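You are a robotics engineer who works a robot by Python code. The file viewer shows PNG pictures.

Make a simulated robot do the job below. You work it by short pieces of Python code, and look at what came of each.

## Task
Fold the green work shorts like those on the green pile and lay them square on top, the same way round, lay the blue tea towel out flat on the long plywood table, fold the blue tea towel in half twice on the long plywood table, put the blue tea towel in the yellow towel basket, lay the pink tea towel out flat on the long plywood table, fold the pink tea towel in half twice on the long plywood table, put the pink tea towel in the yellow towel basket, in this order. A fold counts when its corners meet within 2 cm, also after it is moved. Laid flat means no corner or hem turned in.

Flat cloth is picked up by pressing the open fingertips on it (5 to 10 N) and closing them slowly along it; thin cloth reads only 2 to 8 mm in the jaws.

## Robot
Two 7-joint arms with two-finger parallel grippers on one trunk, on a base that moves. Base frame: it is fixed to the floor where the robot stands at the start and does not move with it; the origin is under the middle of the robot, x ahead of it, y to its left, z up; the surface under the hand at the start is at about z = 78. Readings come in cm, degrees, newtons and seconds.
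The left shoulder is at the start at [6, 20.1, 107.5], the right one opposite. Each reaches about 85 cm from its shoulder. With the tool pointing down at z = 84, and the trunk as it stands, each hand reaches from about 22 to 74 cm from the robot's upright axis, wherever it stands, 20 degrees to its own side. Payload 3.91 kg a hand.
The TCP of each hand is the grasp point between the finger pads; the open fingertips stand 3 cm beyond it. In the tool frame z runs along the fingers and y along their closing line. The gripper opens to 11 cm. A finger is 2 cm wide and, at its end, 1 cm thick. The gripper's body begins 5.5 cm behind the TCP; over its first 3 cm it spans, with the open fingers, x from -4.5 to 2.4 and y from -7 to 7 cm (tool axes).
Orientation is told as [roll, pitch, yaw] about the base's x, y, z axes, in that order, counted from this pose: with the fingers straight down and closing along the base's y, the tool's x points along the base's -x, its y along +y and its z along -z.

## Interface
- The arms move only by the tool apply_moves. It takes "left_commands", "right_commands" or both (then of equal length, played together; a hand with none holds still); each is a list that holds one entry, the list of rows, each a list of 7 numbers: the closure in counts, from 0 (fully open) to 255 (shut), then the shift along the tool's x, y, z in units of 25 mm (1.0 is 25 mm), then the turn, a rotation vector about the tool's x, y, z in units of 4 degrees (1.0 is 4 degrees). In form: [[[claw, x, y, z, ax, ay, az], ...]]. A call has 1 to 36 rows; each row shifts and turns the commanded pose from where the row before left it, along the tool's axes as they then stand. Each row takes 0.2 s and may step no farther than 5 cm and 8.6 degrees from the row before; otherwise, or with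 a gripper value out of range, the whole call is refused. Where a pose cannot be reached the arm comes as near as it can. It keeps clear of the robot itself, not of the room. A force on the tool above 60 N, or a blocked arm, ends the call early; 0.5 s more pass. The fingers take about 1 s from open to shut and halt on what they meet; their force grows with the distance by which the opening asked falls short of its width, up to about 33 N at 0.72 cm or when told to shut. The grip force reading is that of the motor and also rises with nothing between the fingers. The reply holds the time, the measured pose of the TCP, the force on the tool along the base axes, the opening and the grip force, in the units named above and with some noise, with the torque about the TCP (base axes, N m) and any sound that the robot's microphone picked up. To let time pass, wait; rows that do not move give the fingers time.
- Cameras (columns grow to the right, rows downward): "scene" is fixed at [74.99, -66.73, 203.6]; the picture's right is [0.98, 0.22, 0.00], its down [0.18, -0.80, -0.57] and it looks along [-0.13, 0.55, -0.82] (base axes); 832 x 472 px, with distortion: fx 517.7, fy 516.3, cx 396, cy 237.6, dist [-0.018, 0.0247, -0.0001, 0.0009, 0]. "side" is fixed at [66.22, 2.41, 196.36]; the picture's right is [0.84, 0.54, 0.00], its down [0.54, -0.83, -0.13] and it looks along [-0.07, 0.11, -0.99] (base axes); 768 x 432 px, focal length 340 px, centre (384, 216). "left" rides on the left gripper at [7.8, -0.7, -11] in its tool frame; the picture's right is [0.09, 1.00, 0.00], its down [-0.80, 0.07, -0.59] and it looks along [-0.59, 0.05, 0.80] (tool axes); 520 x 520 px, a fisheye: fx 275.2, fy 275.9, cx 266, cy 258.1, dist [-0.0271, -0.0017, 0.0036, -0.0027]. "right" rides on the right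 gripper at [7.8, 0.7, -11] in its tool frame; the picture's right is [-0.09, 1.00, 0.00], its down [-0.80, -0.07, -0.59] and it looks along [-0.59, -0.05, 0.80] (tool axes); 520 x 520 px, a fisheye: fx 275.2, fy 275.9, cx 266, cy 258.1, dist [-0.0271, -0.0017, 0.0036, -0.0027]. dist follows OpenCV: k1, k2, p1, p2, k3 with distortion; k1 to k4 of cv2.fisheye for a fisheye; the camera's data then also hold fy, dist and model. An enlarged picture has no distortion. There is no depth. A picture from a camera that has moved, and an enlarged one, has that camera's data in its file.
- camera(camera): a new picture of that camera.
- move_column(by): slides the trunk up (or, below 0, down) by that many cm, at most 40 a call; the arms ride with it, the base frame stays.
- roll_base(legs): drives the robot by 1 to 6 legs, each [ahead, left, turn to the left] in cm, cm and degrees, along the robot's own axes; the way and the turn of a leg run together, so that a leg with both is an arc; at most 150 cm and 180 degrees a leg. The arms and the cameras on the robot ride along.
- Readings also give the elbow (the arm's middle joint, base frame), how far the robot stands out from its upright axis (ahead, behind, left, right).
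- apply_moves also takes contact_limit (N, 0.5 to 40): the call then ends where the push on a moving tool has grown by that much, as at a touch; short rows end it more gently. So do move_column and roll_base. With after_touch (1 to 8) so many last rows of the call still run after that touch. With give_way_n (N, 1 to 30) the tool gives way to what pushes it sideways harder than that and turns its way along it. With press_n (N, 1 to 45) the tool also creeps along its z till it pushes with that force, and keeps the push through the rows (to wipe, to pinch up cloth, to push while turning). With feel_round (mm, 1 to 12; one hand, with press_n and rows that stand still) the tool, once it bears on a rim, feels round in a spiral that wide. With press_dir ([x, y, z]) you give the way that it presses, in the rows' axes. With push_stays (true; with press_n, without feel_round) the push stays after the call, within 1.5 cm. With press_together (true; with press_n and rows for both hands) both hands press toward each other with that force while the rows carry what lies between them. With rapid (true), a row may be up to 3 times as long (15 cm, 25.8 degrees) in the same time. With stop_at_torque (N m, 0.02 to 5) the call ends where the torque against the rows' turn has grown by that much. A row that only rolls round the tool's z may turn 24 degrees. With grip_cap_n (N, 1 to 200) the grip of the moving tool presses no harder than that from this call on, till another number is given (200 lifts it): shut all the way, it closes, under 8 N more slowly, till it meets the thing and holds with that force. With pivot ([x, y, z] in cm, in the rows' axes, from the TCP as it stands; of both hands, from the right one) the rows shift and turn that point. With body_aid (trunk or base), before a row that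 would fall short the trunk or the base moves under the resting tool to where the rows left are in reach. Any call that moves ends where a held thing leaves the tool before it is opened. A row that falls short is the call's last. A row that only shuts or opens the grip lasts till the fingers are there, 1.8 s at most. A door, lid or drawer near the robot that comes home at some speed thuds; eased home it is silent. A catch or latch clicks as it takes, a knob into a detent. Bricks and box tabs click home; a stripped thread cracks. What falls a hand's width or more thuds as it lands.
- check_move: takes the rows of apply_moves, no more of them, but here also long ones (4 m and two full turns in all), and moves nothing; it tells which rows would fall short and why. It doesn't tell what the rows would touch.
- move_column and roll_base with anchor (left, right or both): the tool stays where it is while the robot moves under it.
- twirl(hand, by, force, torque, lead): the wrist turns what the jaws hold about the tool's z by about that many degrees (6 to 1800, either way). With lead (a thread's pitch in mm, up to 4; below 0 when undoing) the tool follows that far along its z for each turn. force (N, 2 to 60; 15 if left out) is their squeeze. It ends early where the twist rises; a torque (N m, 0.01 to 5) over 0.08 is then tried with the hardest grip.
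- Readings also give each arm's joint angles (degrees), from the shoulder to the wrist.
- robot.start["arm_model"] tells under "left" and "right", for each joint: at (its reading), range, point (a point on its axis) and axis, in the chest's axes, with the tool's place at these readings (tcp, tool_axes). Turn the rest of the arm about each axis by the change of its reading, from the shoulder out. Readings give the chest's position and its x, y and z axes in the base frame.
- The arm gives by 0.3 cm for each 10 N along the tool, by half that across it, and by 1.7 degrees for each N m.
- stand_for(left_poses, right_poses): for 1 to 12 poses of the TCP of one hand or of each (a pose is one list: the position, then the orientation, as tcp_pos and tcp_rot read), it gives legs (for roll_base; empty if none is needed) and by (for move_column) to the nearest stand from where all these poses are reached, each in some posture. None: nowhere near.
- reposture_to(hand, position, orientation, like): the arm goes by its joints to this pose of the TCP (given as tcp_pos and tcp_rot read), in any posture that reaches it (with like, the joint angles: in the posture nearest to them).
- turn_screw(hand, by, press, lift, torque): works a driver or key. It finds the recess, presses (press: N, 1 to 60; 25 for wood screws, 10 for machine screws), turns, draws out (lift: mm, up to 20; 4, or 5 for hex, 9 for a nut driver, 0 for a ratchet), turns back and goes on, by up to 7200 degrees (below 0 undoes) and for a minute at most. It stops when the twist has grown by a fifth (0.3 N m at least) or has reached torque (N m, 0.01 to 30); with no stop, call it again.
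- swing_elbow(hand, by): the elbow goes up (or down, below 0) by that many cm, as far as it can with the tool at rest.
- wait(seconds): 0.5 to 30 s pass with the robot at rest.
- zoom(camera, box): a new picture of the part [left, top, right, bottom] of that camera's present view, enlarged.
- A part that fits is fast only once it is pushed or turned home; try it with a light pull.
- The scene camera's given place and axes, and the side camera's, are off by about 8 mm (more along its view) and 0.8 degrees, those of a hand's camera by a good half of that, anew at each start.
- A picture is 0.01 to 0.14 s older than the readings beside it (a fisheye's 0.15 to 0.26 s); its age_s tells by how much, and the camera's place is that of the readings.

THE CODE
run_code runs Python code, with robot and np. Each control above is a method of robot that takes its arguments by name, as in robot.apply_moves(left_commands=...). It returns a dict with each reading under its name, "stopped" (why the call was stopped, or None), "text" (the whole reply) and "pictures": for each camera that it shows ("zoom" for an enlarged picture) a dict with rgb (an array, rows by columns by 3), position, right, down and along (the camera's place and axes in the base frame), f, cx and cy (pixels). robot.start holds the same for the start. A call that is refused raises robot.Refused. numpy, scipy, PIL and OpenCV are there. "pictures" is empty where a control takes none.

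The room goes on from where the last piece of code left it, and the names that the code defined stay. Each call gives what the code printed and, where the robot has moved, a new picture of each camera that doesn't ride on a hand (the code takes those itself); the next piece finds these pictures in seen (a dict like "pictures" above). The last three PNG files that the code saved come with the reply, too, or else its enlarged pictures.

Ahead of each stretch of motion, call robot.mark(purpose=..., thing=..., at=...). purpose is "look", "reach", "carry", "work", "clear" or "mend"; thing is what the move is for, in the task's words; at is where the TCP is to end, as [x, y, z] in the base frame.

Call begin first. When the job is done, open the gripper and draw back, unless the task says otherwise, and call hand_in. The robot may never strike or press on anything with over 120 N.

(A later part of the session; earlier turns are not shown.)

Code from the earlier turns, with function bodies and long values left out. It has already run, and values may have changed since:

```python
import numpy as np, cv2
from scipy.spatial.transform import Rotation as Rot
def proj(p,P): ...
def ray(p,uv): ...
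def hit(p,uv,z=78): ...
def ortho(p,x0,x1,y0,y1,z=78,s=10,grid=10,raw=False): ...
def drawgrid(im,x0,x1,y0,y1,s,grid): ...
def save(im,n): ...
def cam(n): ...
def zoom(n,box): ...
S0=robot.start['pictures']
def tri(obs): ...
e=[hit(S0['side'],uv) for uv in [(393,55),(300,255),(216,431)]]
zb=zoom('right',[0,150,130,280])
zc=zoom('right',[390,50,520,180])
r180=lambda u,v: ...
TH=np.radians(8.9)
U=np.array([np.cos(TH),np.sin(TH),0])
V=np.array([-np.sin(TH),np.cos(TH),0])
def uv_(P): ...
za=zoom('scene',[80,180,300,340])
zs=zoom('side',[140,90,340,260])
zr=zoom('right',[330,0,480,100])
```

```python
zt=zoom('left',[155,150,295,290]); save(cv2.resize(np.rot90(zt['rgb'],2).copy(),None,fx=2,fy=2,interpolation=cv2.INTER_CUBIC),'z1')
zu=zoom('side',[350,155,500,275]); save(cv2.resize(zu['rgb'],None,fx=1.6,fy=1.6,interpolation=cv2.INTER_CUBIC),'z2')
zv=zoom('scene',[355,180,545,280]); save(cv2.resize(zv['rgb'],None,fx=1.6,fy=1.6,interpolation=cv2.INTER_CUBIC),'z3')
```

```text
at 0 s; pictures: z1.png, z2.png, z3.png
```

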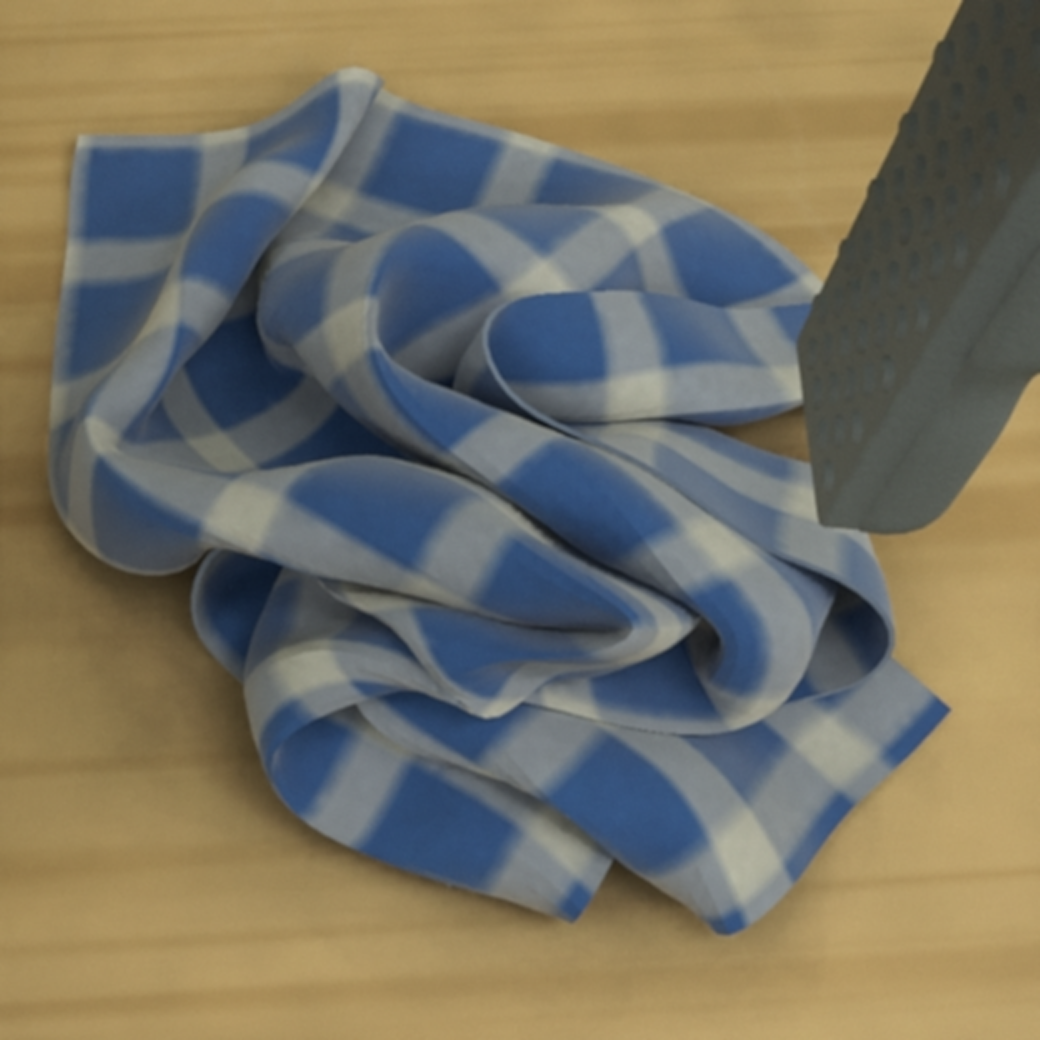

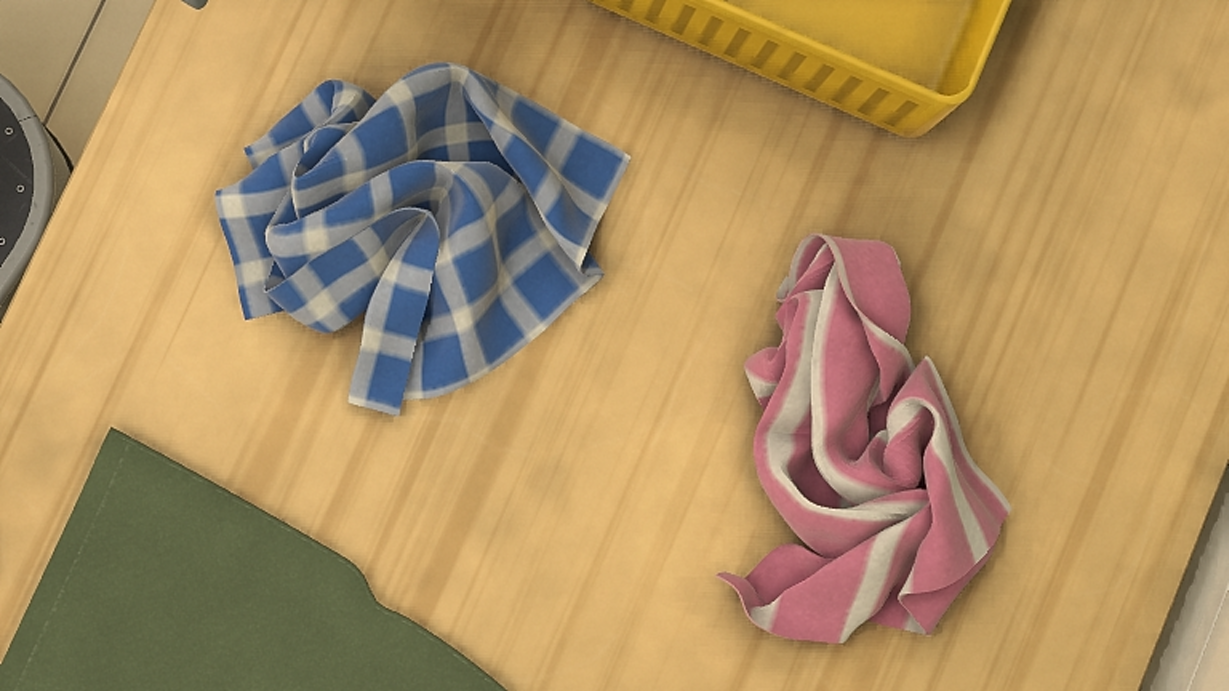

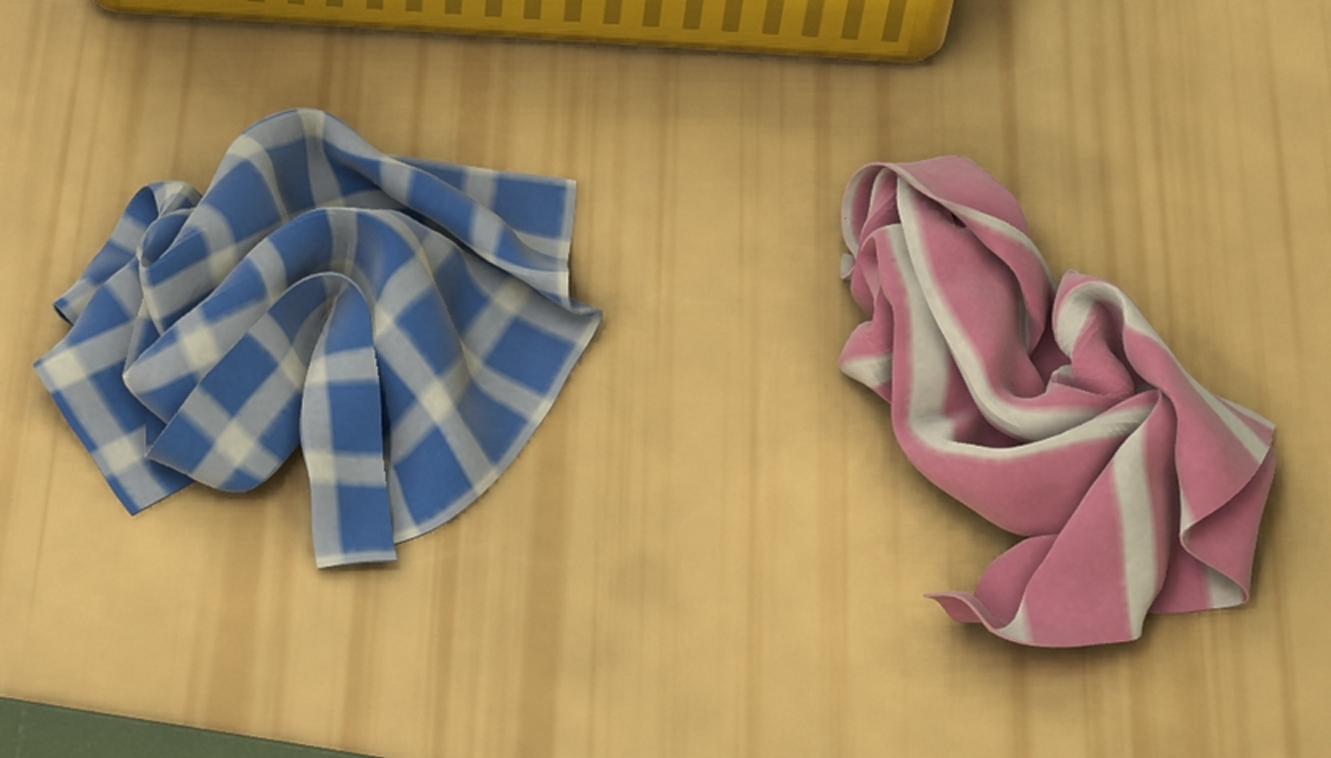

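```python
R0=np.diag([-1.,1,-1]); RT=Rot.from_euler('z',TH).as_matrix()
def B(p): return RT@np.asarray(p,float)          # table -> base
def T(P): return RT.T@np.asarray(P,float)        # base -> table
def Rrpy(r): return Rot.from_euler('xyz',r,degrees=True).as_matrix()@R0
def rpy(Rm): return Rot.from_matrix(Rm@R0.T).as_euler('xyz',degrees=True)
def rx(a): return Rot.from_euler('x',a,degrees=True).as_matrix()
def ry(a): return Rot.from_euler('y',a,degrees=True).as_matrix()
def rz(a): return Rot.from_euler('z',a,degrees=True).as_matrix()
def ori(yaw,tilt=0,ru=0,rv=0):
    # table-frame tool orientation. tilt>0: leans to its camera side; ru>0: fingers swing to +v; rv>0: fingers swing to +u
    return ry(-rv)@rx(ru)@rz(yaw)@ry(-tilt)@R0
ST=dict(robot.start); GW={'left':11.,'right':11.}
def upd(r):
    for k,v in r.items():
        if k not in('pictures',): ST[k]=v
    return r
def pose(h): return T(ST[h+'_tcp_pos']), RT.T@Rrpy(ST[h+'_tcp_rot'])
def tip(h): p,Rm=pose(h); return p+3*Rm[:,2]
def cnt(w): return float(np.clip(round(255*(1-w/11.)),0,255))
def base():
    x,y,hd=ST['robot x, y, heading']; p=T([x,y,0]); return np.array([p[0],p[1],hd-np.degrees(TH)])
def show(r=None):
    if r is not None and r.get('stopped'): print('STOPPED:',r['stopped'])
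    for h in('left','right'):
        print(h,'tip',np.round(tip(h),2),'zdir',np.round(pose(h)[1][:,2],2),'w',ST[h+'_grip_width'],'gf',ST[h+'_finger_force'],'F',np.round(T(ST[h+'_wrist_force']),1),'q',ST[h+'_joint angles'],'elb',np.round(T(ST[h+'_elbow'])))
    print('base',np.round(base(),1),'chest z',ST['chest position'][2],'t',ST['t'])
def rows_from(h,seq,start=None):
    # seq: list of (tip position, R, width)
    p,Rm=pose(h) if start is None else start; out=[]
    for q,Rq,w in seq:
        q=np.asarray(q,float)-3*Rq[:,2]
        d=Rm.T@(q-p)/2.5; rv=np.degrees(Rot.from_matrix(Rm.T@Rq).as_rotvec())/4
        out.append([cnt(w)]+[float(a) for a in d]+[float(a) for a in rv]); p,Rm=q,Rq
    return out
from scipy.interpolate import PchipInterpolator, CubicSpline
from scipy.spatial.transform import Slerp
def path(h,wps,n=None,step=3.5,rstep=7.,ease=True):
    # smooth path of the fingertip middle through waypoints (pos,R,width); None keeps the last value
    P=[tip(h)];Rs=[pose(h)[1]];W=[GW[h]]
    for q,Rq,w in wps:
        P.append(P[-1] if q is None else np.asarray(q,float)); Rs.append(Rs[-1] if Rq is None else Rq); W.append(W[-1] if w is None else w)
    c=[0]
    for i in range(1,len(P)):
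        a=np.degrees(Rot.from_matrix(Rs[i-1].T@Rs[i]).magnitude())
        c.append(c[-1]+max(np.linalg.norm(P[i]-P[i-1])/step,a/rstep,0.3))
    c=np.array(c); f=PchipInterpolator(c,np.array(P)); sl=Slerp(c,Rot.from_matrix(np.array(Rs)))
    if n is None: n=int(np.ceil(c[-1]*1.0+(2 if ease else 0)))
    wt=np.ones(n)
    if ease and n>=4: wt[0]=wt[-1]=.35; wt[1]=wt[-2]=.75
    s=np.minimum(np.cumsum(wt)/wt.sum()*c[-1],c[-1])
    return [(f(t),sl(t).as_matrix(),float(np.interp(t,c,W))) for t in s]
def plan(left=None,right=None,n=None,**kw):
    d={h:w for h,w in(('left',left),('right',right)) if w is not None}
    if n is None: n=max(len(path(h,w,**kw)) for h,w in d.items())
    return {h:path(h,w,n=n,**kw) for h,w in d.items()}
def check(pl):
    n=len(next(iter(pl.values())))
    if n>36:
        idx=np.unique(np.round(np.linspace(0,n-1,36)).astype(int)); pl={h:[s[i] for i in idx] for h,s in pl.items()}
    r=robot.check_move(**{h+'_commands':[rows_from(h,s)] for h,s in pl.items()}); print(n,'rows:',r['text']); return r
def run(pl,quiet=False,**kw):
    n=len(next(iter(pl.values()))); k=int(np.ceil(n/36)); m=int(np.ceil(n/k))
    for i in range(0,n,m):
        part={h:s[i:i+m] for h,s in pl.items()}
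        r=upd(robot.apply_moves(**{h+'_commands':[rows_from(h,s)] for h,s in part.items()},**kw))
        for h,s in part.items(): GW[h]=s[-1][2]
        if r['stopped']: break
    global LAST; LAST=r
    if not quiet: show(r)
    return r
def mark(purpose,thing,at): robot.mark(purpose=purpose,thing=thing,at=[round(float(a),1) for a in B(at)])
def leg_to(u,v,hd):
    b=base(); d=rz(-b[2])@np.array([u-b[0],v-b[1],0]); th=np.radians(hd-b[2])
    if abs(th)<1e-4: return [float(d[0]),float(d[1]),0.]
    M=np.array([[np.sin(th),-(1-np.cos(th))],[1-np.cos(th),np.sin(th)]])/th
    a=np.linalg.solve(M,d[:2]); return [float(a[0]),float(a[1]),float(np.degrees(th))]
def tcam(p):  # camera in the table frame
    q=dict(p)
    for k in('position','right','down','along'): q[k]=T(p[k])
    return q
def top(p,u0,u1,v0,v1,z=78,s=10,grid=5,raw=False): return ortho(tcam(p),u0,u1,v0,v1,z,s,grid,raw)
zs1=zoom('side',[240,215,470,432])
for nm,q in dict(HL=(350,29),HLi=(280,179),HRi=(262,217),HR=(187,378),WL=(576,206),crotch=(372,244)).items(): print(nm,np.round(hit(tcam(zs1),q),2))
save(top(zs1,40,100,-75,5,s=12),'o1')
ims=[]
for h in('left','right'):
    z=zoom(h,[140,140,400,400]); im=z['rgb'].copy(); p,Rm=pose(h); zt_=tcam(z)
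    for sy in(-1,1):
        for sx in(-1,1):
            for dy in(0,1):
                a=proj(zt_,p+Rm@np.array([sx,sy*(5.5+dy),3])); cv2.circle(im,tuple(int(round(x)) for x in a),2,(255,0,0),-1)
    ims.append(im)
save(np.hstack(ims),'o2')
```

```text
HL [46.71 -4.62 78.  ]
HLi [ 46.67 -32.77  78.  ]
HRi [ 46.62 -39.67  78.  ]
HR [ 46.61 -67.76  78.  ]
WL [ 94.54 -16.32  78.  ]
crotch [ 65.5  -36.08  78.  ]
at 0 s; pictures: o1.png, o2.png
```

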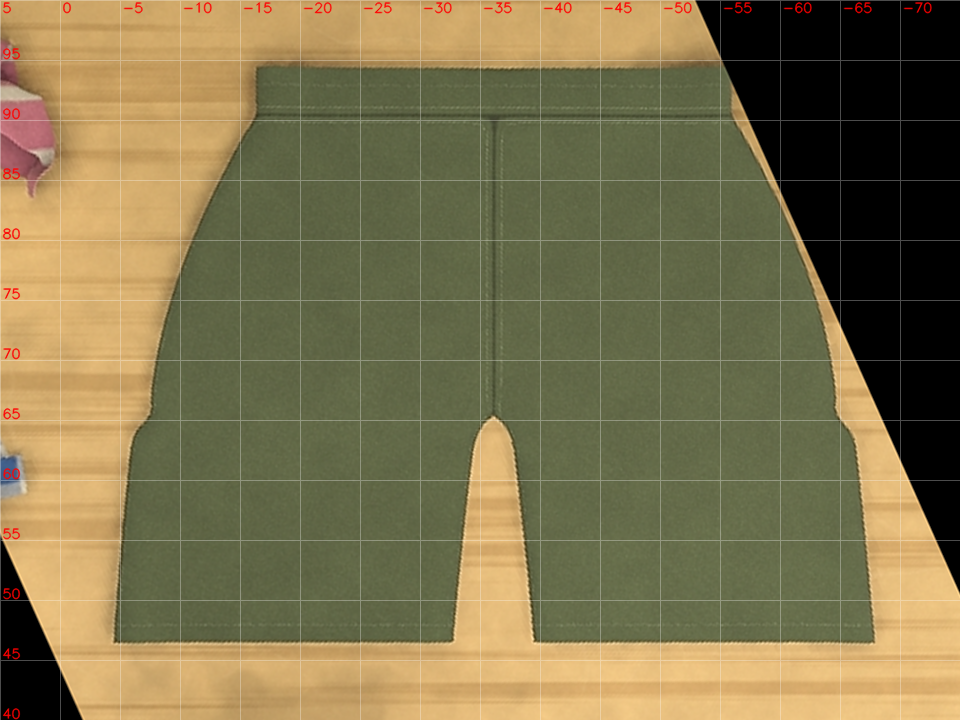

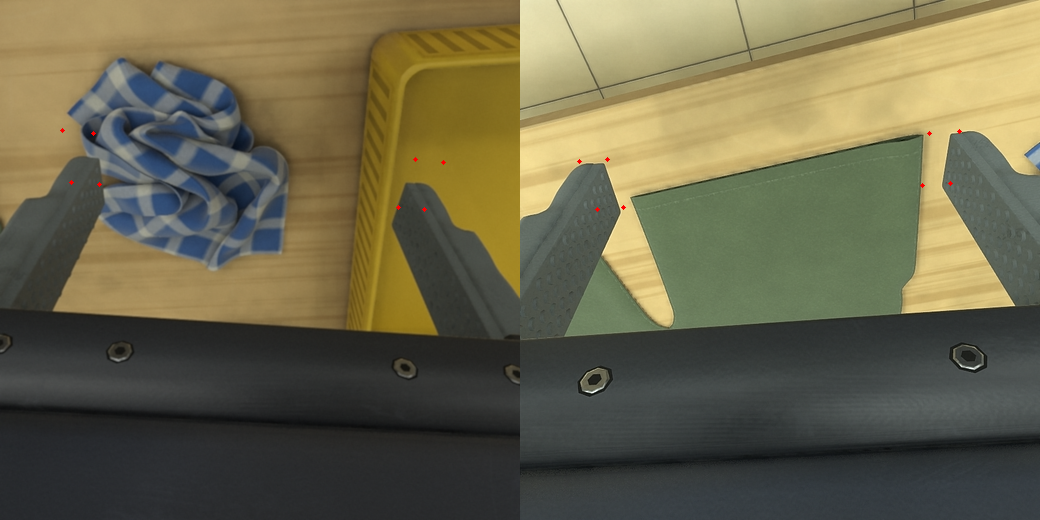

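```python
FZ={}
ims=[]
for h,boxes in (('left',[[145,205,205,265],[335,215,395,275]]),('right',[[135,205,195,265],[350,190,410,250]])):
    row=[]
    for i,b in enumerate(boxes):
        z=zoom(h,b); FZ[h,i]=z; im=z['rgb'].copy()
        im=np.clip((im/255.)**0.7*255,0,255).astype(np.uint8)
        row.append(im)
    ims.append(np.hstack(row))
save(np.vstack(ims),'o1')
POSE0={h:pose(h) for h in('left','right')}
```

```text
at 0 s; pictures: o1.png
```

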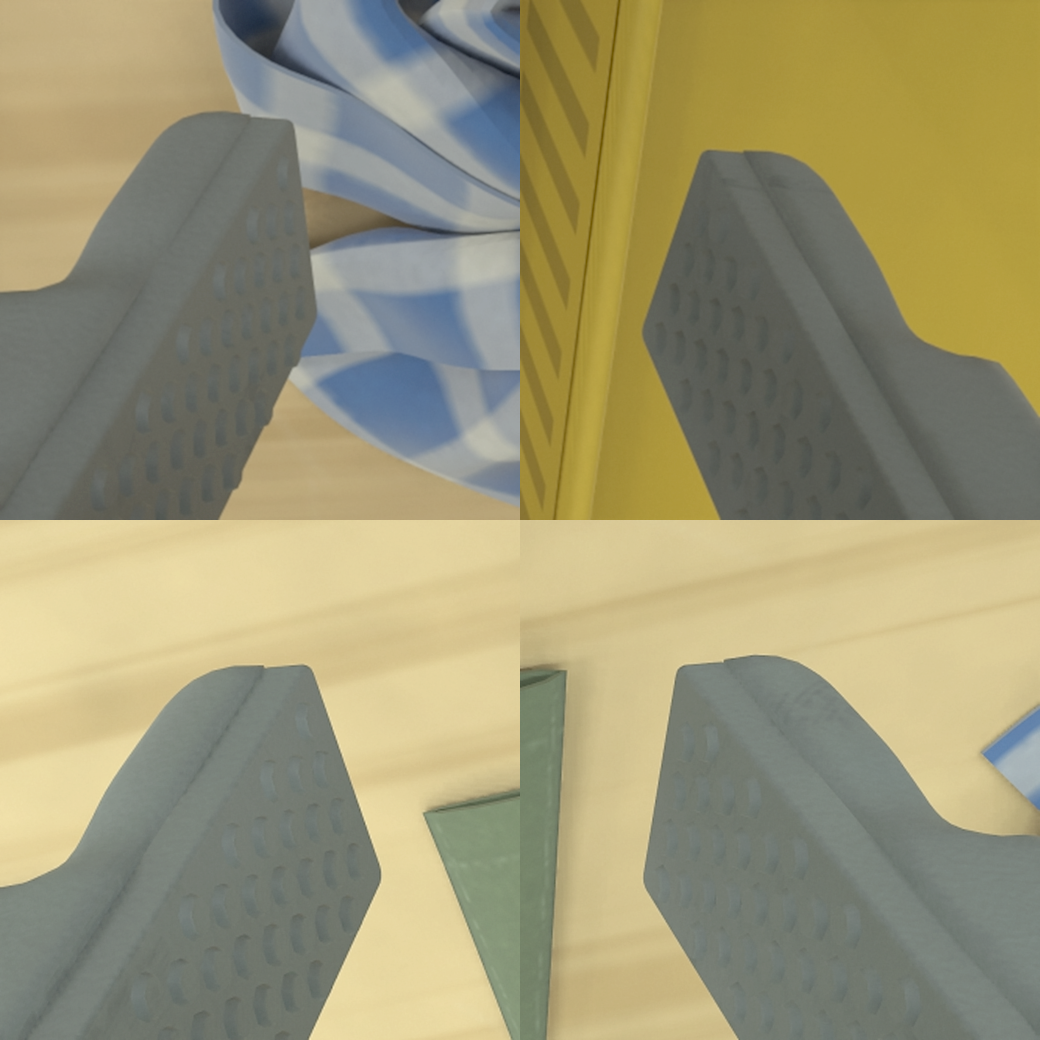

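```python
from scipy.optimize import least_squares
CAL={n:np.zeros(6) for n in('left','right','scene','side')}
def fix(p,name,c=None):
    # corrected camera, in the table frame
    c=CAL[name] if c is None else c; q=tcam(p)
    A=np.stack([q['right'],q['down'],q['along']],1); u_,_,vt=np.linalg.svd(A); A=u_@vt
    q['position']=q['position']+A@c[:3]; A=A@Rot.from_rotvec(np.radians(c[3:])).as_matrix()
    q['right'],q['down'],q['along']=A.T; q['name']=name; q['raw']=p
    return q
def C(name): return fix(cam(name),name)
def Z(name,box): return fix(zoom(name,box),name)
def Zat(name,P,half):
    # enlarged picture round a table-frame point; half = half width in camera pixels
    if name in('left','right') or name not in FIXC: c=C(name)
    else: c=fix(FIXC[name],name)
    a=proj(c,P); H,W=c['rgb'].shape[:2]; hh=half*H/W
    x0=np.clip(a[0]-half,0,W-2*half); y0=np.clip(a[1]-hh,0,H-2*hh)
    return Z(name,[x0,y0,x0+2*half,y0+2*hh])
FIXC={n:S0[n] for n in('scene','side')}
KNOWN=[]  # (raw pic,name,uv,point,sigma)
for h,i,sy,pts in(('left',0,-1,[(294,120),(318,313)]),('left',1,1,[(183,150),(121,333)]),('right',0,-1,[(310,144),(382,357)]),('right',1,1,[(158,146),(122,360)])):
    p,Rm=POSE0[h]
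    for sx,q in zip((1,-1),pts): KNOWN.append((FZ[h,i],h,q,p+Rm@np.array([sx*1.0,sy*5.5,3]),0.05))
TRACK={}  # name -> dict(z=, sz=, obs=[(raw,name,uv)])
def solve(verbose=True):
    names=list(CAL); keys=list(TRACK)
    X0=[tri([(fix(p,n),q) for p,n,q in TRACK[k]['obs']])[0] for k in keys]
    def res(x):
        cal={n:x[6*i:6*i+6] for i,n in enumerate(names)}; r=[]
        for n in names:
            s=.45 if n in('left','right') else .8; r+=list(cal[n]/s)
        for p,n,q,P,s in KNOWN:
            c=fix(p,n,cal[n]); r+=list(np.cross(P-c['position'],ray(c,q))/s)
        for j,k in enumerate(keys):
            X=x[24+3*j:27+3*j]; t=TRACK[k]
            if t.get('z') is not None: r.append((X[2]-t['z'])/t['sz'])
            for p,n,q in t['obs']:
                c=fix(p,n,cal[n]); r+=list(np.cross(X-c['position'],ray(c,q))/0.1)
        return np.array(r)
    s=least_squares(res,np.concatenate([CAL[n] for n in names]+X0))
    for i,n in enumerate(names): CAL[n]=s.x[6*i:6*i+6]
    if verbose:
        for n in names: print(n,np.round(CAL[n],2))
        for j,k in enumerate(keys):
            X=s.x[24+3*j:27+3*j]; print(k,np.round(X,2),[round(float(np.linalg.norm(np.cross(X-fix(p,n)['position'],ray(fix(p,n),q)))),2) for p,n,q in TRACK[k]['obs']])
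        print('known',[round(float(np.linalg.norm(np.cross(P-fix(p,n)['position'],ray(fix(p,n),q)))),2) for p,n,q,P,s_ in KNOWN])
solve()
PT=dict(HL=(46.7,-4.6,78.2),HLi=(46.7,-32.8,78.2),HR=(46.6,-67.8,78.2),WL=(94.5,-16.3,78.2),blueA=tuple(T([63.8,34,78.1])))
def patch(c,P,half=2.5,s=40):
    im=ortho(c,P[0]-half,P[0]+half,P[1]-half,P[1]+half,P[2],s,1,raw=True)
    k=int(half*s); im=im.copy()
    for d in range(-int(half),int(half)+1):
        cv2.line(im,(k+d*s,k-3),(k+d*s,k+3),(255,0,0),1); cv2.line(im,(k-3,k+d*s),(k+3,k+d*s),(255,0,0),1)
    return im
PZ={}; rows=[]
for n in('side','scene','right','left'):
    row=[]
    for k,P in PT.items():
        z=Zat(n,P,60 if n in FIXC else 40); PZ[n,k]=z; row.append(patch(z,P))
    rows.append(np.hstack(row))
save(np.vstack(rows),'o1')
```

```text
left [ 0.04 -0.65 -0.76  0.08 -0.01 -0.06]
right [-0.27 -0.24  1.06 -0.06 -0.07  0.3 ]
scene [0. 0. 0. 0. 0. 0.]
side [0. 0. 0. 0. 0. 0.]
known [0.06, 0.06, 0.05, 0.04, 0.04, 0.04, 0.05, 0.07]
at 0 s; pictures: o1.png
```

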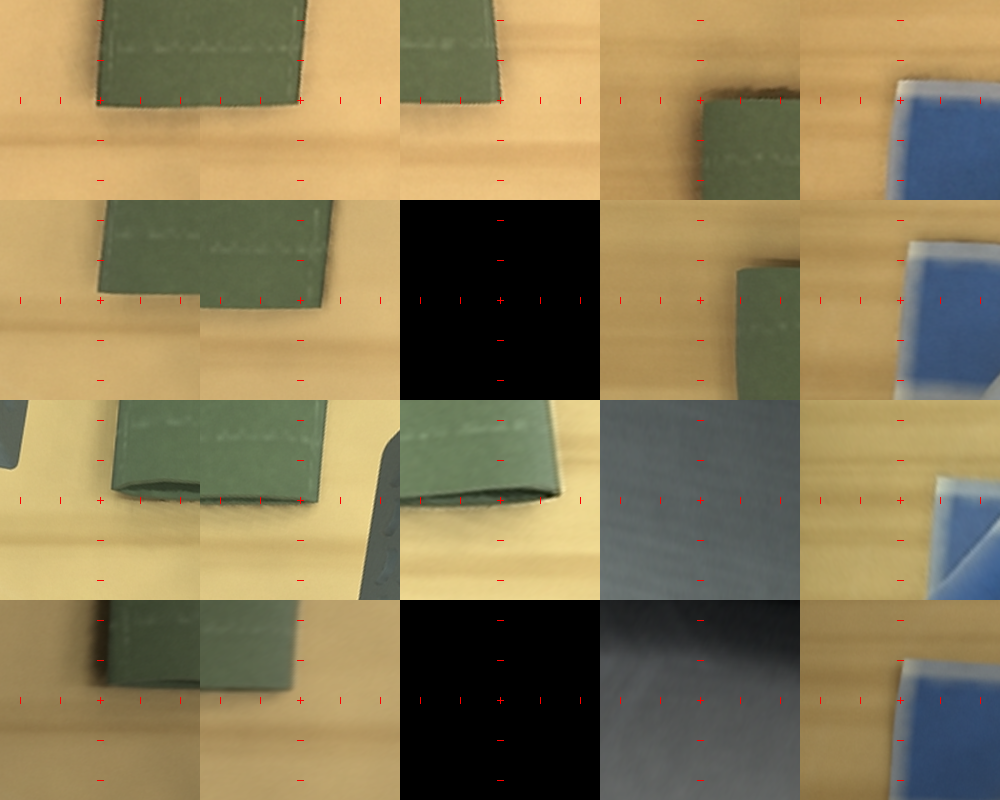

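```python
def addobs(key,c,P,px,half=2.5,s=40,z=78.2,sz=.5):
    k=half*s; X=np.array([P[0]-(px[1]-k)/s,P[1]-(px[0]-k)/s,P[2]])
    TRACK.setdefault(key,dict(z=z,sz=sz,obs=[]))['obs'].append((c['raw'],c['name'],tuple(proj(c,X))))
obs={'side':dict(HL=(97,104),HLi=(99,103),HR=(101,102),WL=(103,100),blueA=(98,80)),
'scene':dict(HL=(98,92),HLi=(121,107),WL=(137,70),blueA=(109,41)),
'right':dict(HL=(111,90),HLi=(118,102),HR=(161,94),blueA=(136,77)),
'left':dict(HL=(106,85),HLi=(92,89),blueA=(104,58))}
for n,d in obs.items():
    for k,px in d.items(): addobs(k,PZ[n,k],PT[k],px)
solve()
pl=plan(right=[((48.9,-6.0,86),ori(-90),4.0)]); check(pl)
```

```text
left [ 0.11 -0.62 -0.77  0.15 -0.22 -0.02]
right [-0.37 -0.26  1.06 -0.14  0.25  0.41]
scene [ 0.27  0.08  0.86 -0.02 -0.15 -0.47]
side [ 0.18 -0.2  -0.55 -0.32  0.08  0.28]
HL [46.99 -4.78 78.29] [0.04, 0.01, 0.04, 0.03]
HLi [ 46.84 -33.23  77.96] [0.02, 0.04, 0.02, 0.04]
HR [ 46.63 -68.39  78.48] [0.02, 0.03]
WL [ 95.09 -16.93  78.31] [0.02, 0.02]
blueA [69.45 23.52 77.9 ] [0.03, 0.02, 0.03, 0.01]
known [0.05, 0.06, 0.05, 0.03, 0.04, 0.04, 0.05, 0.06]
14 rows: every row is in reach
at 0 s; pictures: scene, side
```

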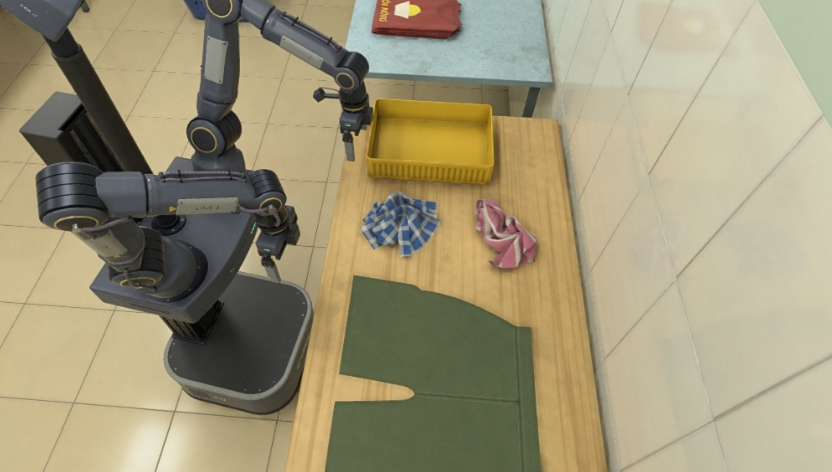

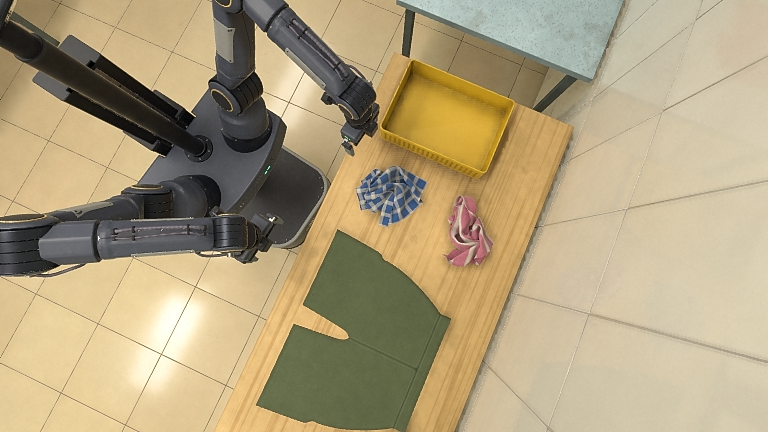

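```python
mark('reach','green work shorts, left hem corner',(49.9,-6.1,81))
r=run(plan(right=[((49.9,-6.1,82),ori(-90),4.0)]))
cr=Z('right',[170,130,370,330]); save(cr['rgb'],'z1')
save(ortho(cr,42,58,-14,2,78.2,50,1),'o1')
```

```text
left tip [ 46.08  21.89 102.8 ] zdir [-0. -0. -1.] w 11.0 gf 0.3 F [-0.2  0.  -0.2] q [1.6, 12.4, -1.0, 100.8, -21.5, 67.3, 5.9] elb [ 18.  29. 138.]
right tip [49.79 -6.13 82.07] zdir [-0.  0. -1.] w 3.91 gf 0.0 F [0.  0.  0.1] q [-33.6, 62.8, -14.9, 82.1, -6.6, 44.9, 111.8] elb [ 29. -14. 128.]
base [-0.  -0.1 -8.8] chest z 107.51 t 4.2
at 4 s; pictures: scene, side, z1.png, o1.png
```

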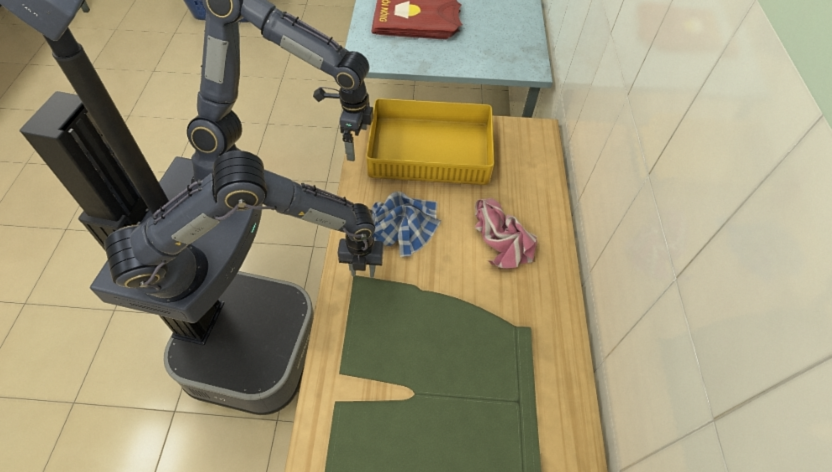

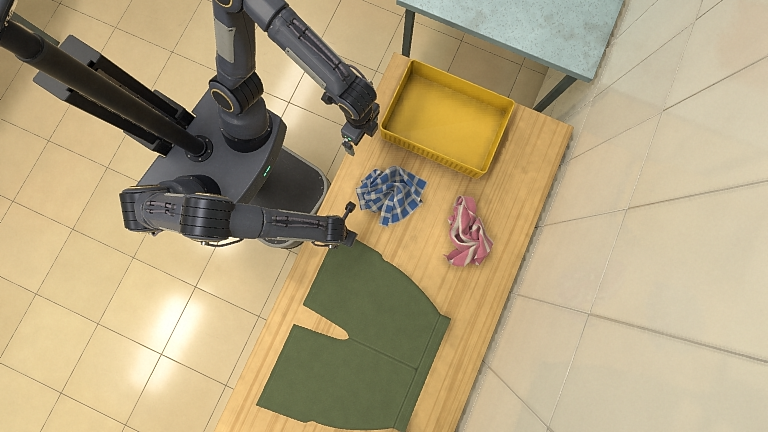

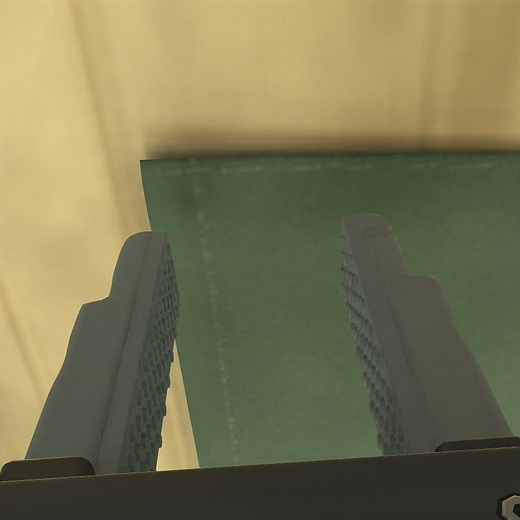

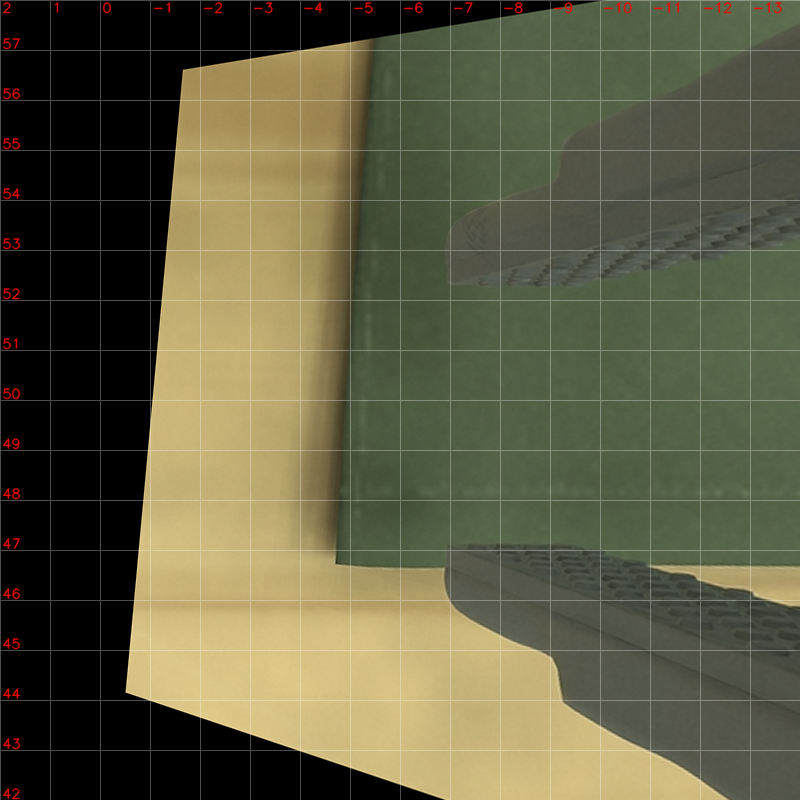

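```python
def touch(d,limit=2.5,step=0.5):
    pl=plan(**{h:[(p,None,None)] for h,p in d.items()},step=step,ease=False)
    return run(pl,contact_limit=limit)
def pinch(pins,press=7.,rate=0.4,hold=3,quiet=False):
    # pins: hand -> table-frame direction in which the hand follows (half the closing), or None
    n=int(max(np.ceil(GW[h]/rate) for h in pins)); pl={}
    for h,dr in pins.items():
        p=tip(h); Rm=pose(h)[1]; w0=GW[h]; s=[]
        for i in range(1,n+hold+1):
            w=max(w0*(1-i/n),0); fr=min(max(i-1,0)/n,1)
            s.append((p+(0 if dr is None else np.asarray(dr,float)*(w0-0.4)/2*fr),Rm,w))
        pl[h]=s
    return run(pl,press_n=press,quiet=quiet)
mark('reach','green work shorts, left hem corner',(49.7,-6.1,81.2))
r=touch({'right':(49.7,-6.1,77.3)}); print(r['text'])
```

```text
STOPPED: stopped in row 10 (right hand): the force on the tool changed by as much as was asked; the commanded pose now lies on the row's line, as far along as the tool got
left tip [ 46.08  21.89 102.8 ] zdir [-0. -0. -1.] w 11.0 gf 0.0 F [-0.7  0.   0. ] q [1.6, 12.5, -1.0, 100.8, -21.5, 67.3, 5.9] elb [ 18.  29. 138.]
right tip [49.79 -6.09 78.33] zdir [-0.  0. -1.] w 3.88 gf 0.0 F [ 0.4 -0.7  1.9] q [-32.4, 67.4, -15.0, 81.2, -6.3, 41.0, 111.6] elb [ 31. -14. 126.]
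base [-0.  -0.1 -8.8] chest z 107.51 t 6.7
t: 6.7
left_tcp_pos: [42.14, 28.76, 105.8]
left_tcp_rot: [-0.1, 0.1, 0.0]
left_wrist_force: [-0.7, -0.1, 0.0]
left_moment: [0.02, -0.09, 0.01]
left_grip_width: 11.0
left_finger_force: 0.0
left_joint angles: [1.6, 12.5, -1.0, 100.8, -21.5, 67.3, 5.9]
left_elbow: [13.3, 31.6, 138.5]
right_tcp_pos: [50.14, 1.68, 81.33]
right_tcp_rot: [-0.1, 0.1, -81.1]
right_wrist_force: [0.5, -0.6, 1.9]
right_moment: [-0.04, 0.04, 0.0]
right_grip_width: 3.88
right_finger_force: 0.0
right_joint angles: [-32.4, 67.4, -15.0, 81.2, -6.3, 41.0, 111.6]
right_elbow: [32.3, -8.9, 125.5]
right joints allow a turn about the tool's z of: [100.0, -320.0]
trunk travel left (down, up): [-51.9, 7.1]
robot x, y, heading: [-0.0, -0.09, 0.1]
stands out: [56.0, 29.0, 38.0, 30.0]
chest position: [0.2, 0.09, 107.51]
chest axes: [[1.0, 0.0, -0.0019], [0.0, 1.0, -0.0009], [0.0019, 0.0009, 1.0]]
stopped in row 10 (right hand): the force on the tool changed by as much as was asked; the commanded pose now lies on the row's line, as far along as the tool got
at 7 s; pictures: scene, side
```

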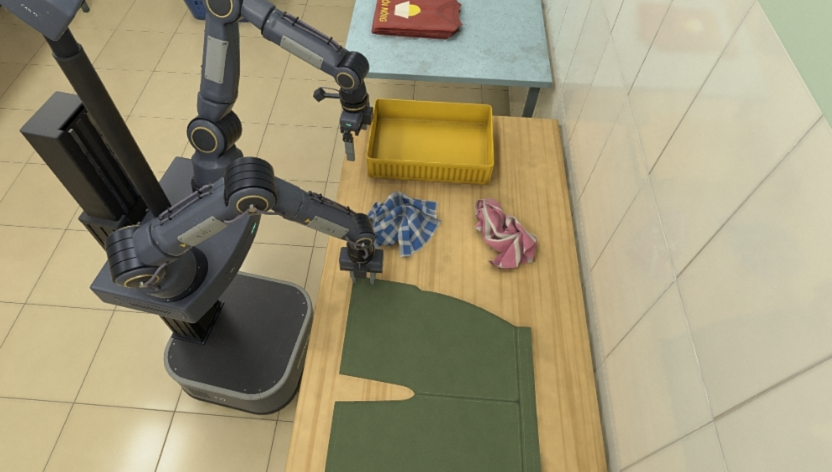

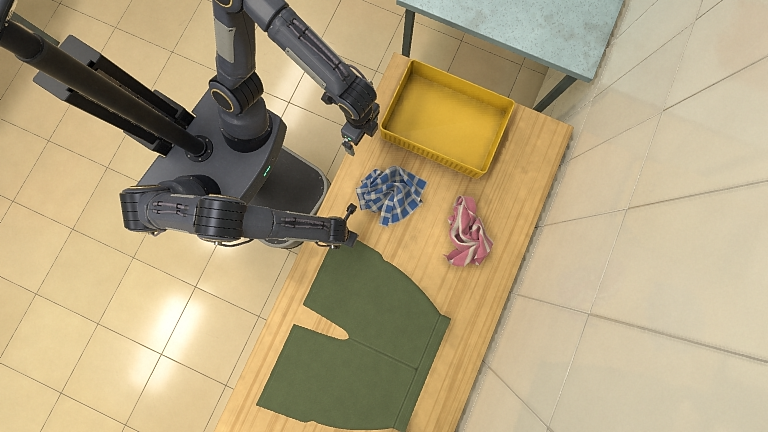

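```python
def pinch(pins,press=7.,rate=0.4,hold=3,pre=3,quiet=False):
    n=int(max(np.ceil(GW[h]/rate) for h in pins)); pl={}
    for h,dr in pins.items():
        p=tip(h); Rm=pose(h)[1]; w0=GW[h]; s=[(p,Rm,w0)]*pre
        for i in range(1,n+hold+1):
            w=max(w0*(1-i/n),0); fr=min(max(i-1,0)/n,1)
            s.append((p+(0 if dr is None else np.asarray(dr,float)*(w0-0.4)/2*fr),Rm,w))
        pl[h]=s
    return run(pl,press_n=press,quiet=quiet)
r=pinch({'right':(1,0,0)}); print(r['text'][-400:])
cr=Z('right',[190,150,350,310]); save(cr['rgb'],'z1')
save(Zat('scene',(52,-8,79),50)['rgb'],'z2')
```

```text
left tip [ 46.06  21.89 102.81] zdir [-0. -0. -1.] w 11.0 gf 0.1 F [-0.7  0.2  0. ] q [1.6, 12.5, -1.0, 100.8, -21.5, 67.3, 5.9] elb [ 18.  29. 138.]
right tip [51.42 -6.12 78.27] zdir [ 0. -0. -1.] w 0.5 gf 20.6 F [-2.2 -0.4  7.6] q [-31.6, 69.1, -15.0, 76.9, -6.2, 43.3, 110.8] elb [ 31. -14. 124.]
base [-0.  -0.1 -8.8] chest z 107.52 t 10.5
.6
right_joint angles: [-31.6, 69.1, -15.0, 76.9, -6.2, 43.3, 110.8]
right_elbow: [32.9, -8.7, 124.5]
right joints allow a turn about the tool's z of: [100.0, -310.0]
trunk travel left (down, up): [-51.9, 7.1]
robot x, y, heading: [-0.0, -0.09, 0.1]
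stands out: [58.0, 29.0, 38.0, 30.0]
chest position: [0.16, 0.1, 107.52]
chest axes: [[1.0, 0.0, -0.0015], [0.0, 1.0, -0.0009], [0.0015, 0.0009, 1.0]]
at 11 s; pictures: scene, side, z1.png, z2.png
```

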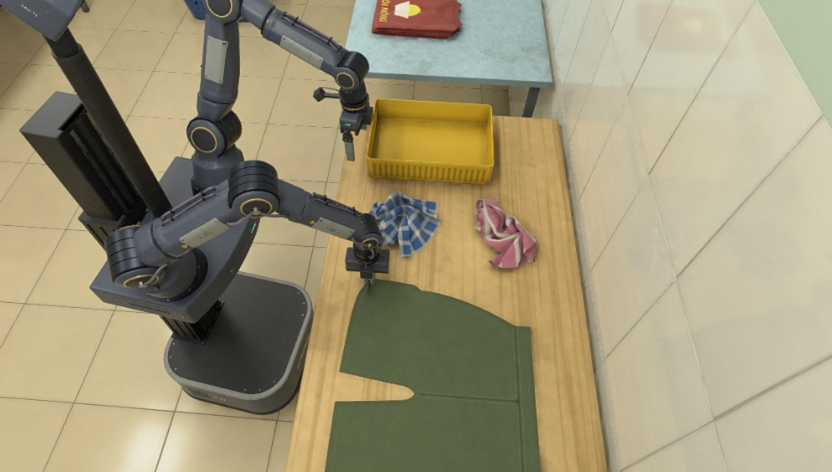

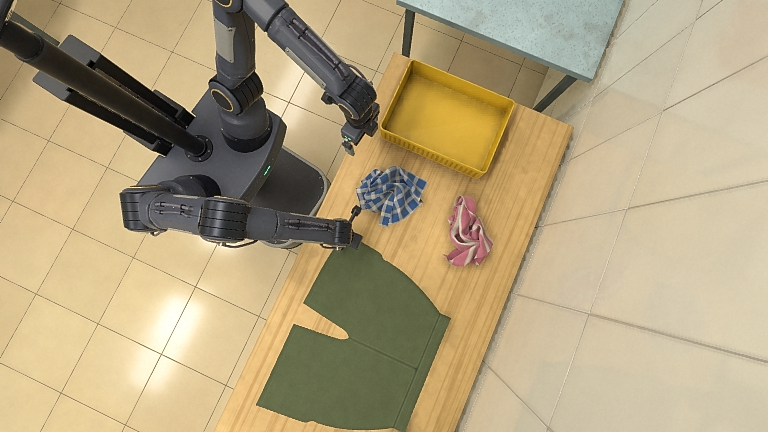

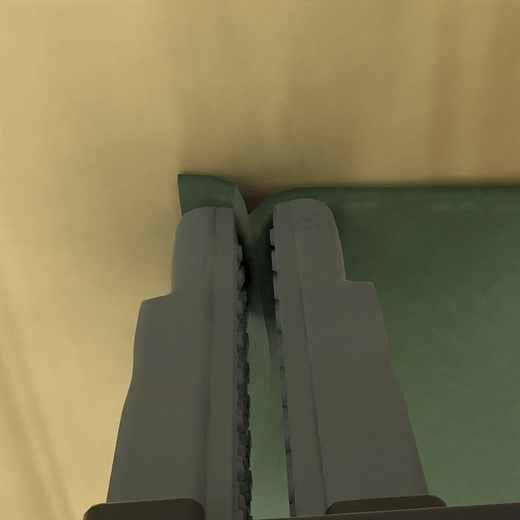

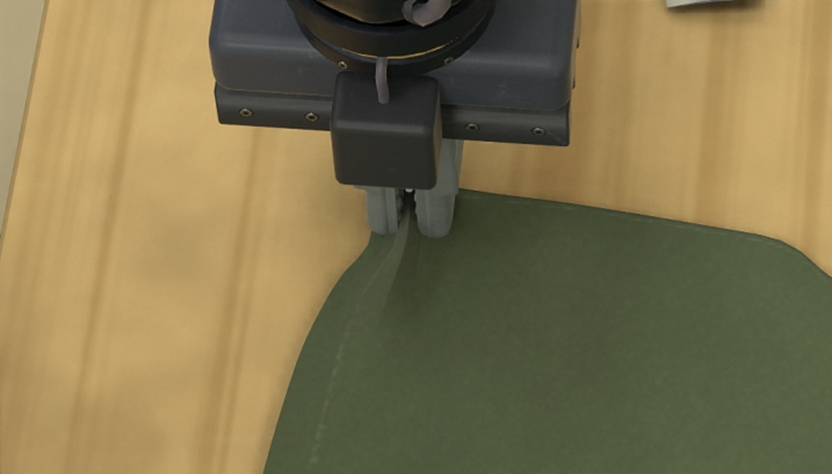

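```python
def carried(p,Rm,frm,to):
    # where a hand must be at stand frm so that it rides to (p,Rm) at stand to
    Rd=rz(frm[2]-to[2]); q=Rd@(np.asarray(p,float)-[to[0],to[1],0])+[frm[0],frm[1],0]; return q,Rd@Rm
S1=(16.5,-14.3,-30)
q,Rq=carried((90.5,-17,90),ori(-90),S1,base()); print(q)
pl=plan(right=[((51.7,-8,82),None,0),((53.5,-17,87),ori(-90,ru=10),0),((56,-28,86.5),ori(-90,ru=25),0)],left=[(q,Rq,4.0)],step=2.5)
c=check(pl)
if 'every row' in c['text']:
    mark('work','green work shorts, first fold',(56,-28,89))
    r=run(pl)
    save(Zat('scene',(68,-20,80),130)['rgb'],'z2')
```

```text
[ 94.77282228 -62.79866459  90.        ]
42 rows: left hand would fall short: row 15, 16, 17, 18, 19, 20, 21, 22, 23, 24, 25, 26, 27, 28, 29, 30, 31, 32, 33, 34, 35, 36 (row 15: joint 4 at its end (1 is at the shoulder); short by 1.0 cm and 1.0 degrees; no clear posture reaches the last pose from here; with body_aid the robot looks for a place from which the rows are in reach)
at 11 s; pictures: scene, side
```

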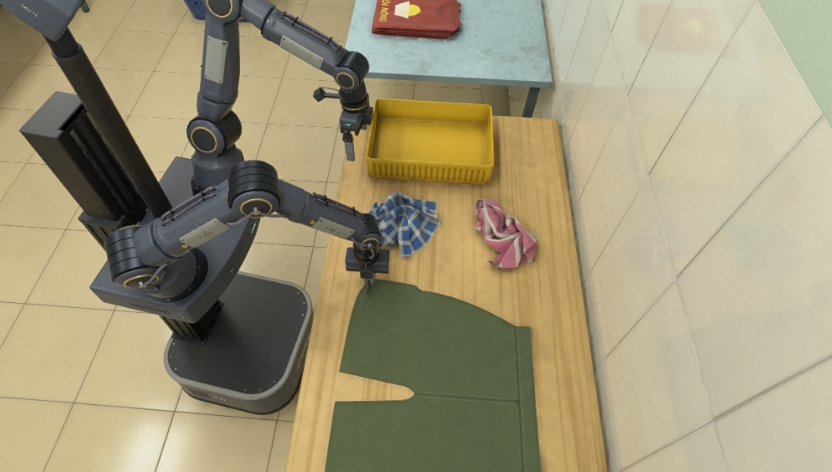

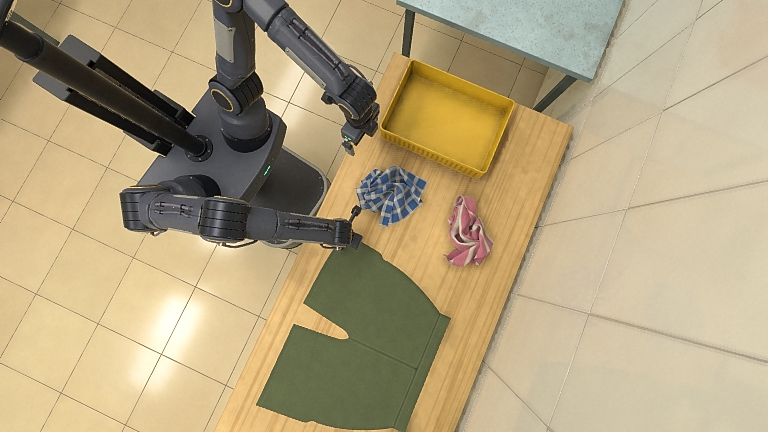

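```python
q,Rq=carried((90.5,-17,90),ori(-90),base(),S1); print(q)
pl=plan(right=[((51.7,-8,82),None,0),((53.5,-17,87),ori(-90,ru=10),0),((56,-28,86.5),ori(-90,ru=25),0)],left=[(q,Rq,4.0)],step=2.5)
c=check(pl)
if 'every row' in c['text']:
    mark('work','green work shorts, first fold',(56,-28,89))
    r=run(pl)
    save(Zat('scene',(68,-20,80),130)['rgb'],'z2')
```

```text
[69.95442369 24.15402753 90.        ]
13 rows: every row is in reach
left tip [69.91 24.14 90.13] zdir [ 0.  0. -1.] w 3.97 gf 0.1 F [-0.5  0.2 -0.3] q [13.5, 60.7, 7.6, 40.1, -27.1, 77.1, -64.3] elb [ 39.  27. 121.]
right tip [ 56.09 -28.02  86.22] zdir [ 0.01  0.43 -0.9 ] w 0.5 gf 20.0 F [-0.5 -0.1 -2. ] q [7.5, 56.8, -2.1, 62.7, 6.8, 64.7, 70.1] elb [ 29. -35. 124.]
base [-0.  -0.1 -8.8] chest z 107.51 t 14.6
at 15 s; pictures: scene, side, z2.png
```

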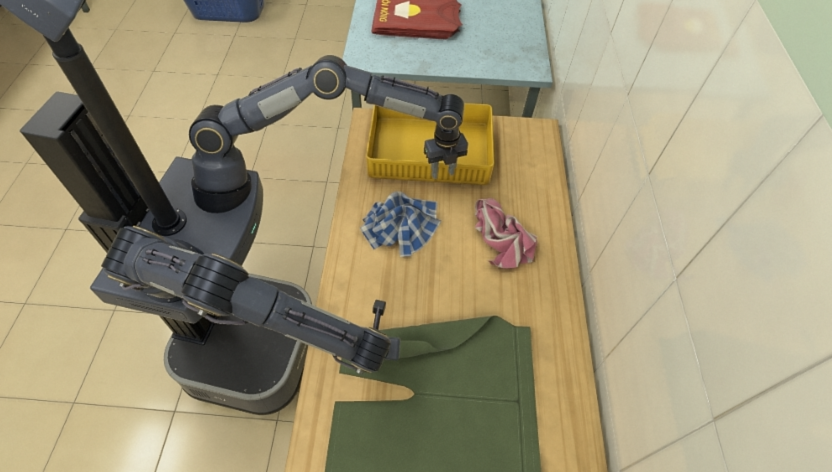

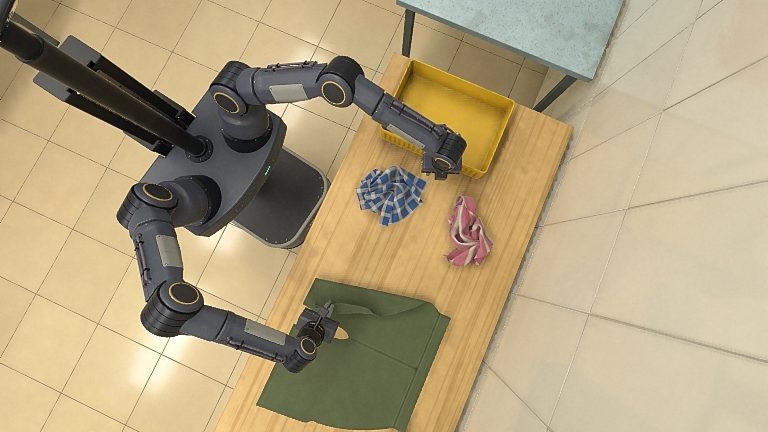

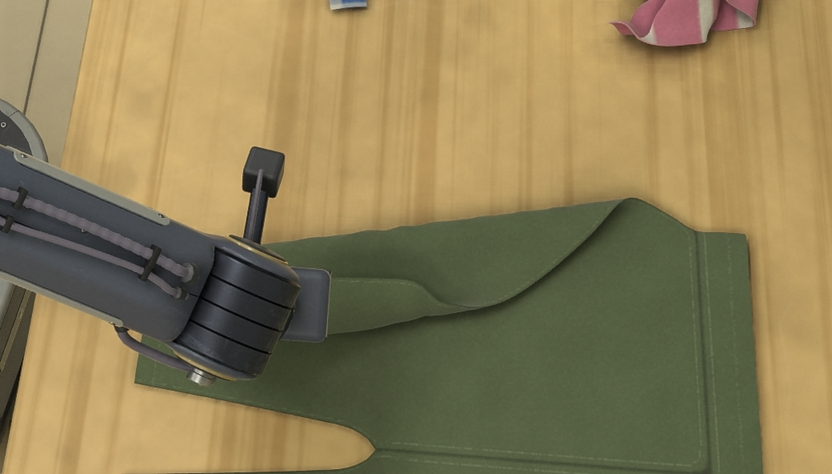

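```python
cl0=Z('left',[120,60,420,340]); save(cl0['rgb'],'z1')
mark('reach','green work shorts, left waist corner',(90.5,-17,93))
lg=leg_to(*S1); print(lg)
r=upd(robot.roll_base(legs=[lg],anchor='right')); show(r)
cl=Z('left',[150,100,390,340]); save(ortho(cl,80,100,-30,-6,78.3,36,1),'o1')
```

```text
[20.412922612049925, -7.964286730359907, -21.200000000000003]
left tip [ 90.23 -16.79  90.13] zdir [ 0.  0. -1.] w 3.97 gf 0.0 F [-0.   0.5 -0.2] q [13.5, 60.7, 7.6, 40.0, -27.1, 77.1, -64.3] elb [ 63.  -4. 121.]
right tip [ 55.92 -27.83  86.2 ] zdir [ 0.    0.43 -0.9 ] w 0.5 gf 20.0 F [-0.4 -0.1 -1.5] q [-21.2, 54.0, 4.6, 94.2, 5.0, 42.2, 82.7] elb [ 35. -45. 130.]
base [ 16.3 -14.2 -30.1] chest z 107.51 t 19.6
at 20 s; pictures: scene, side, z1.png, o1.png
```

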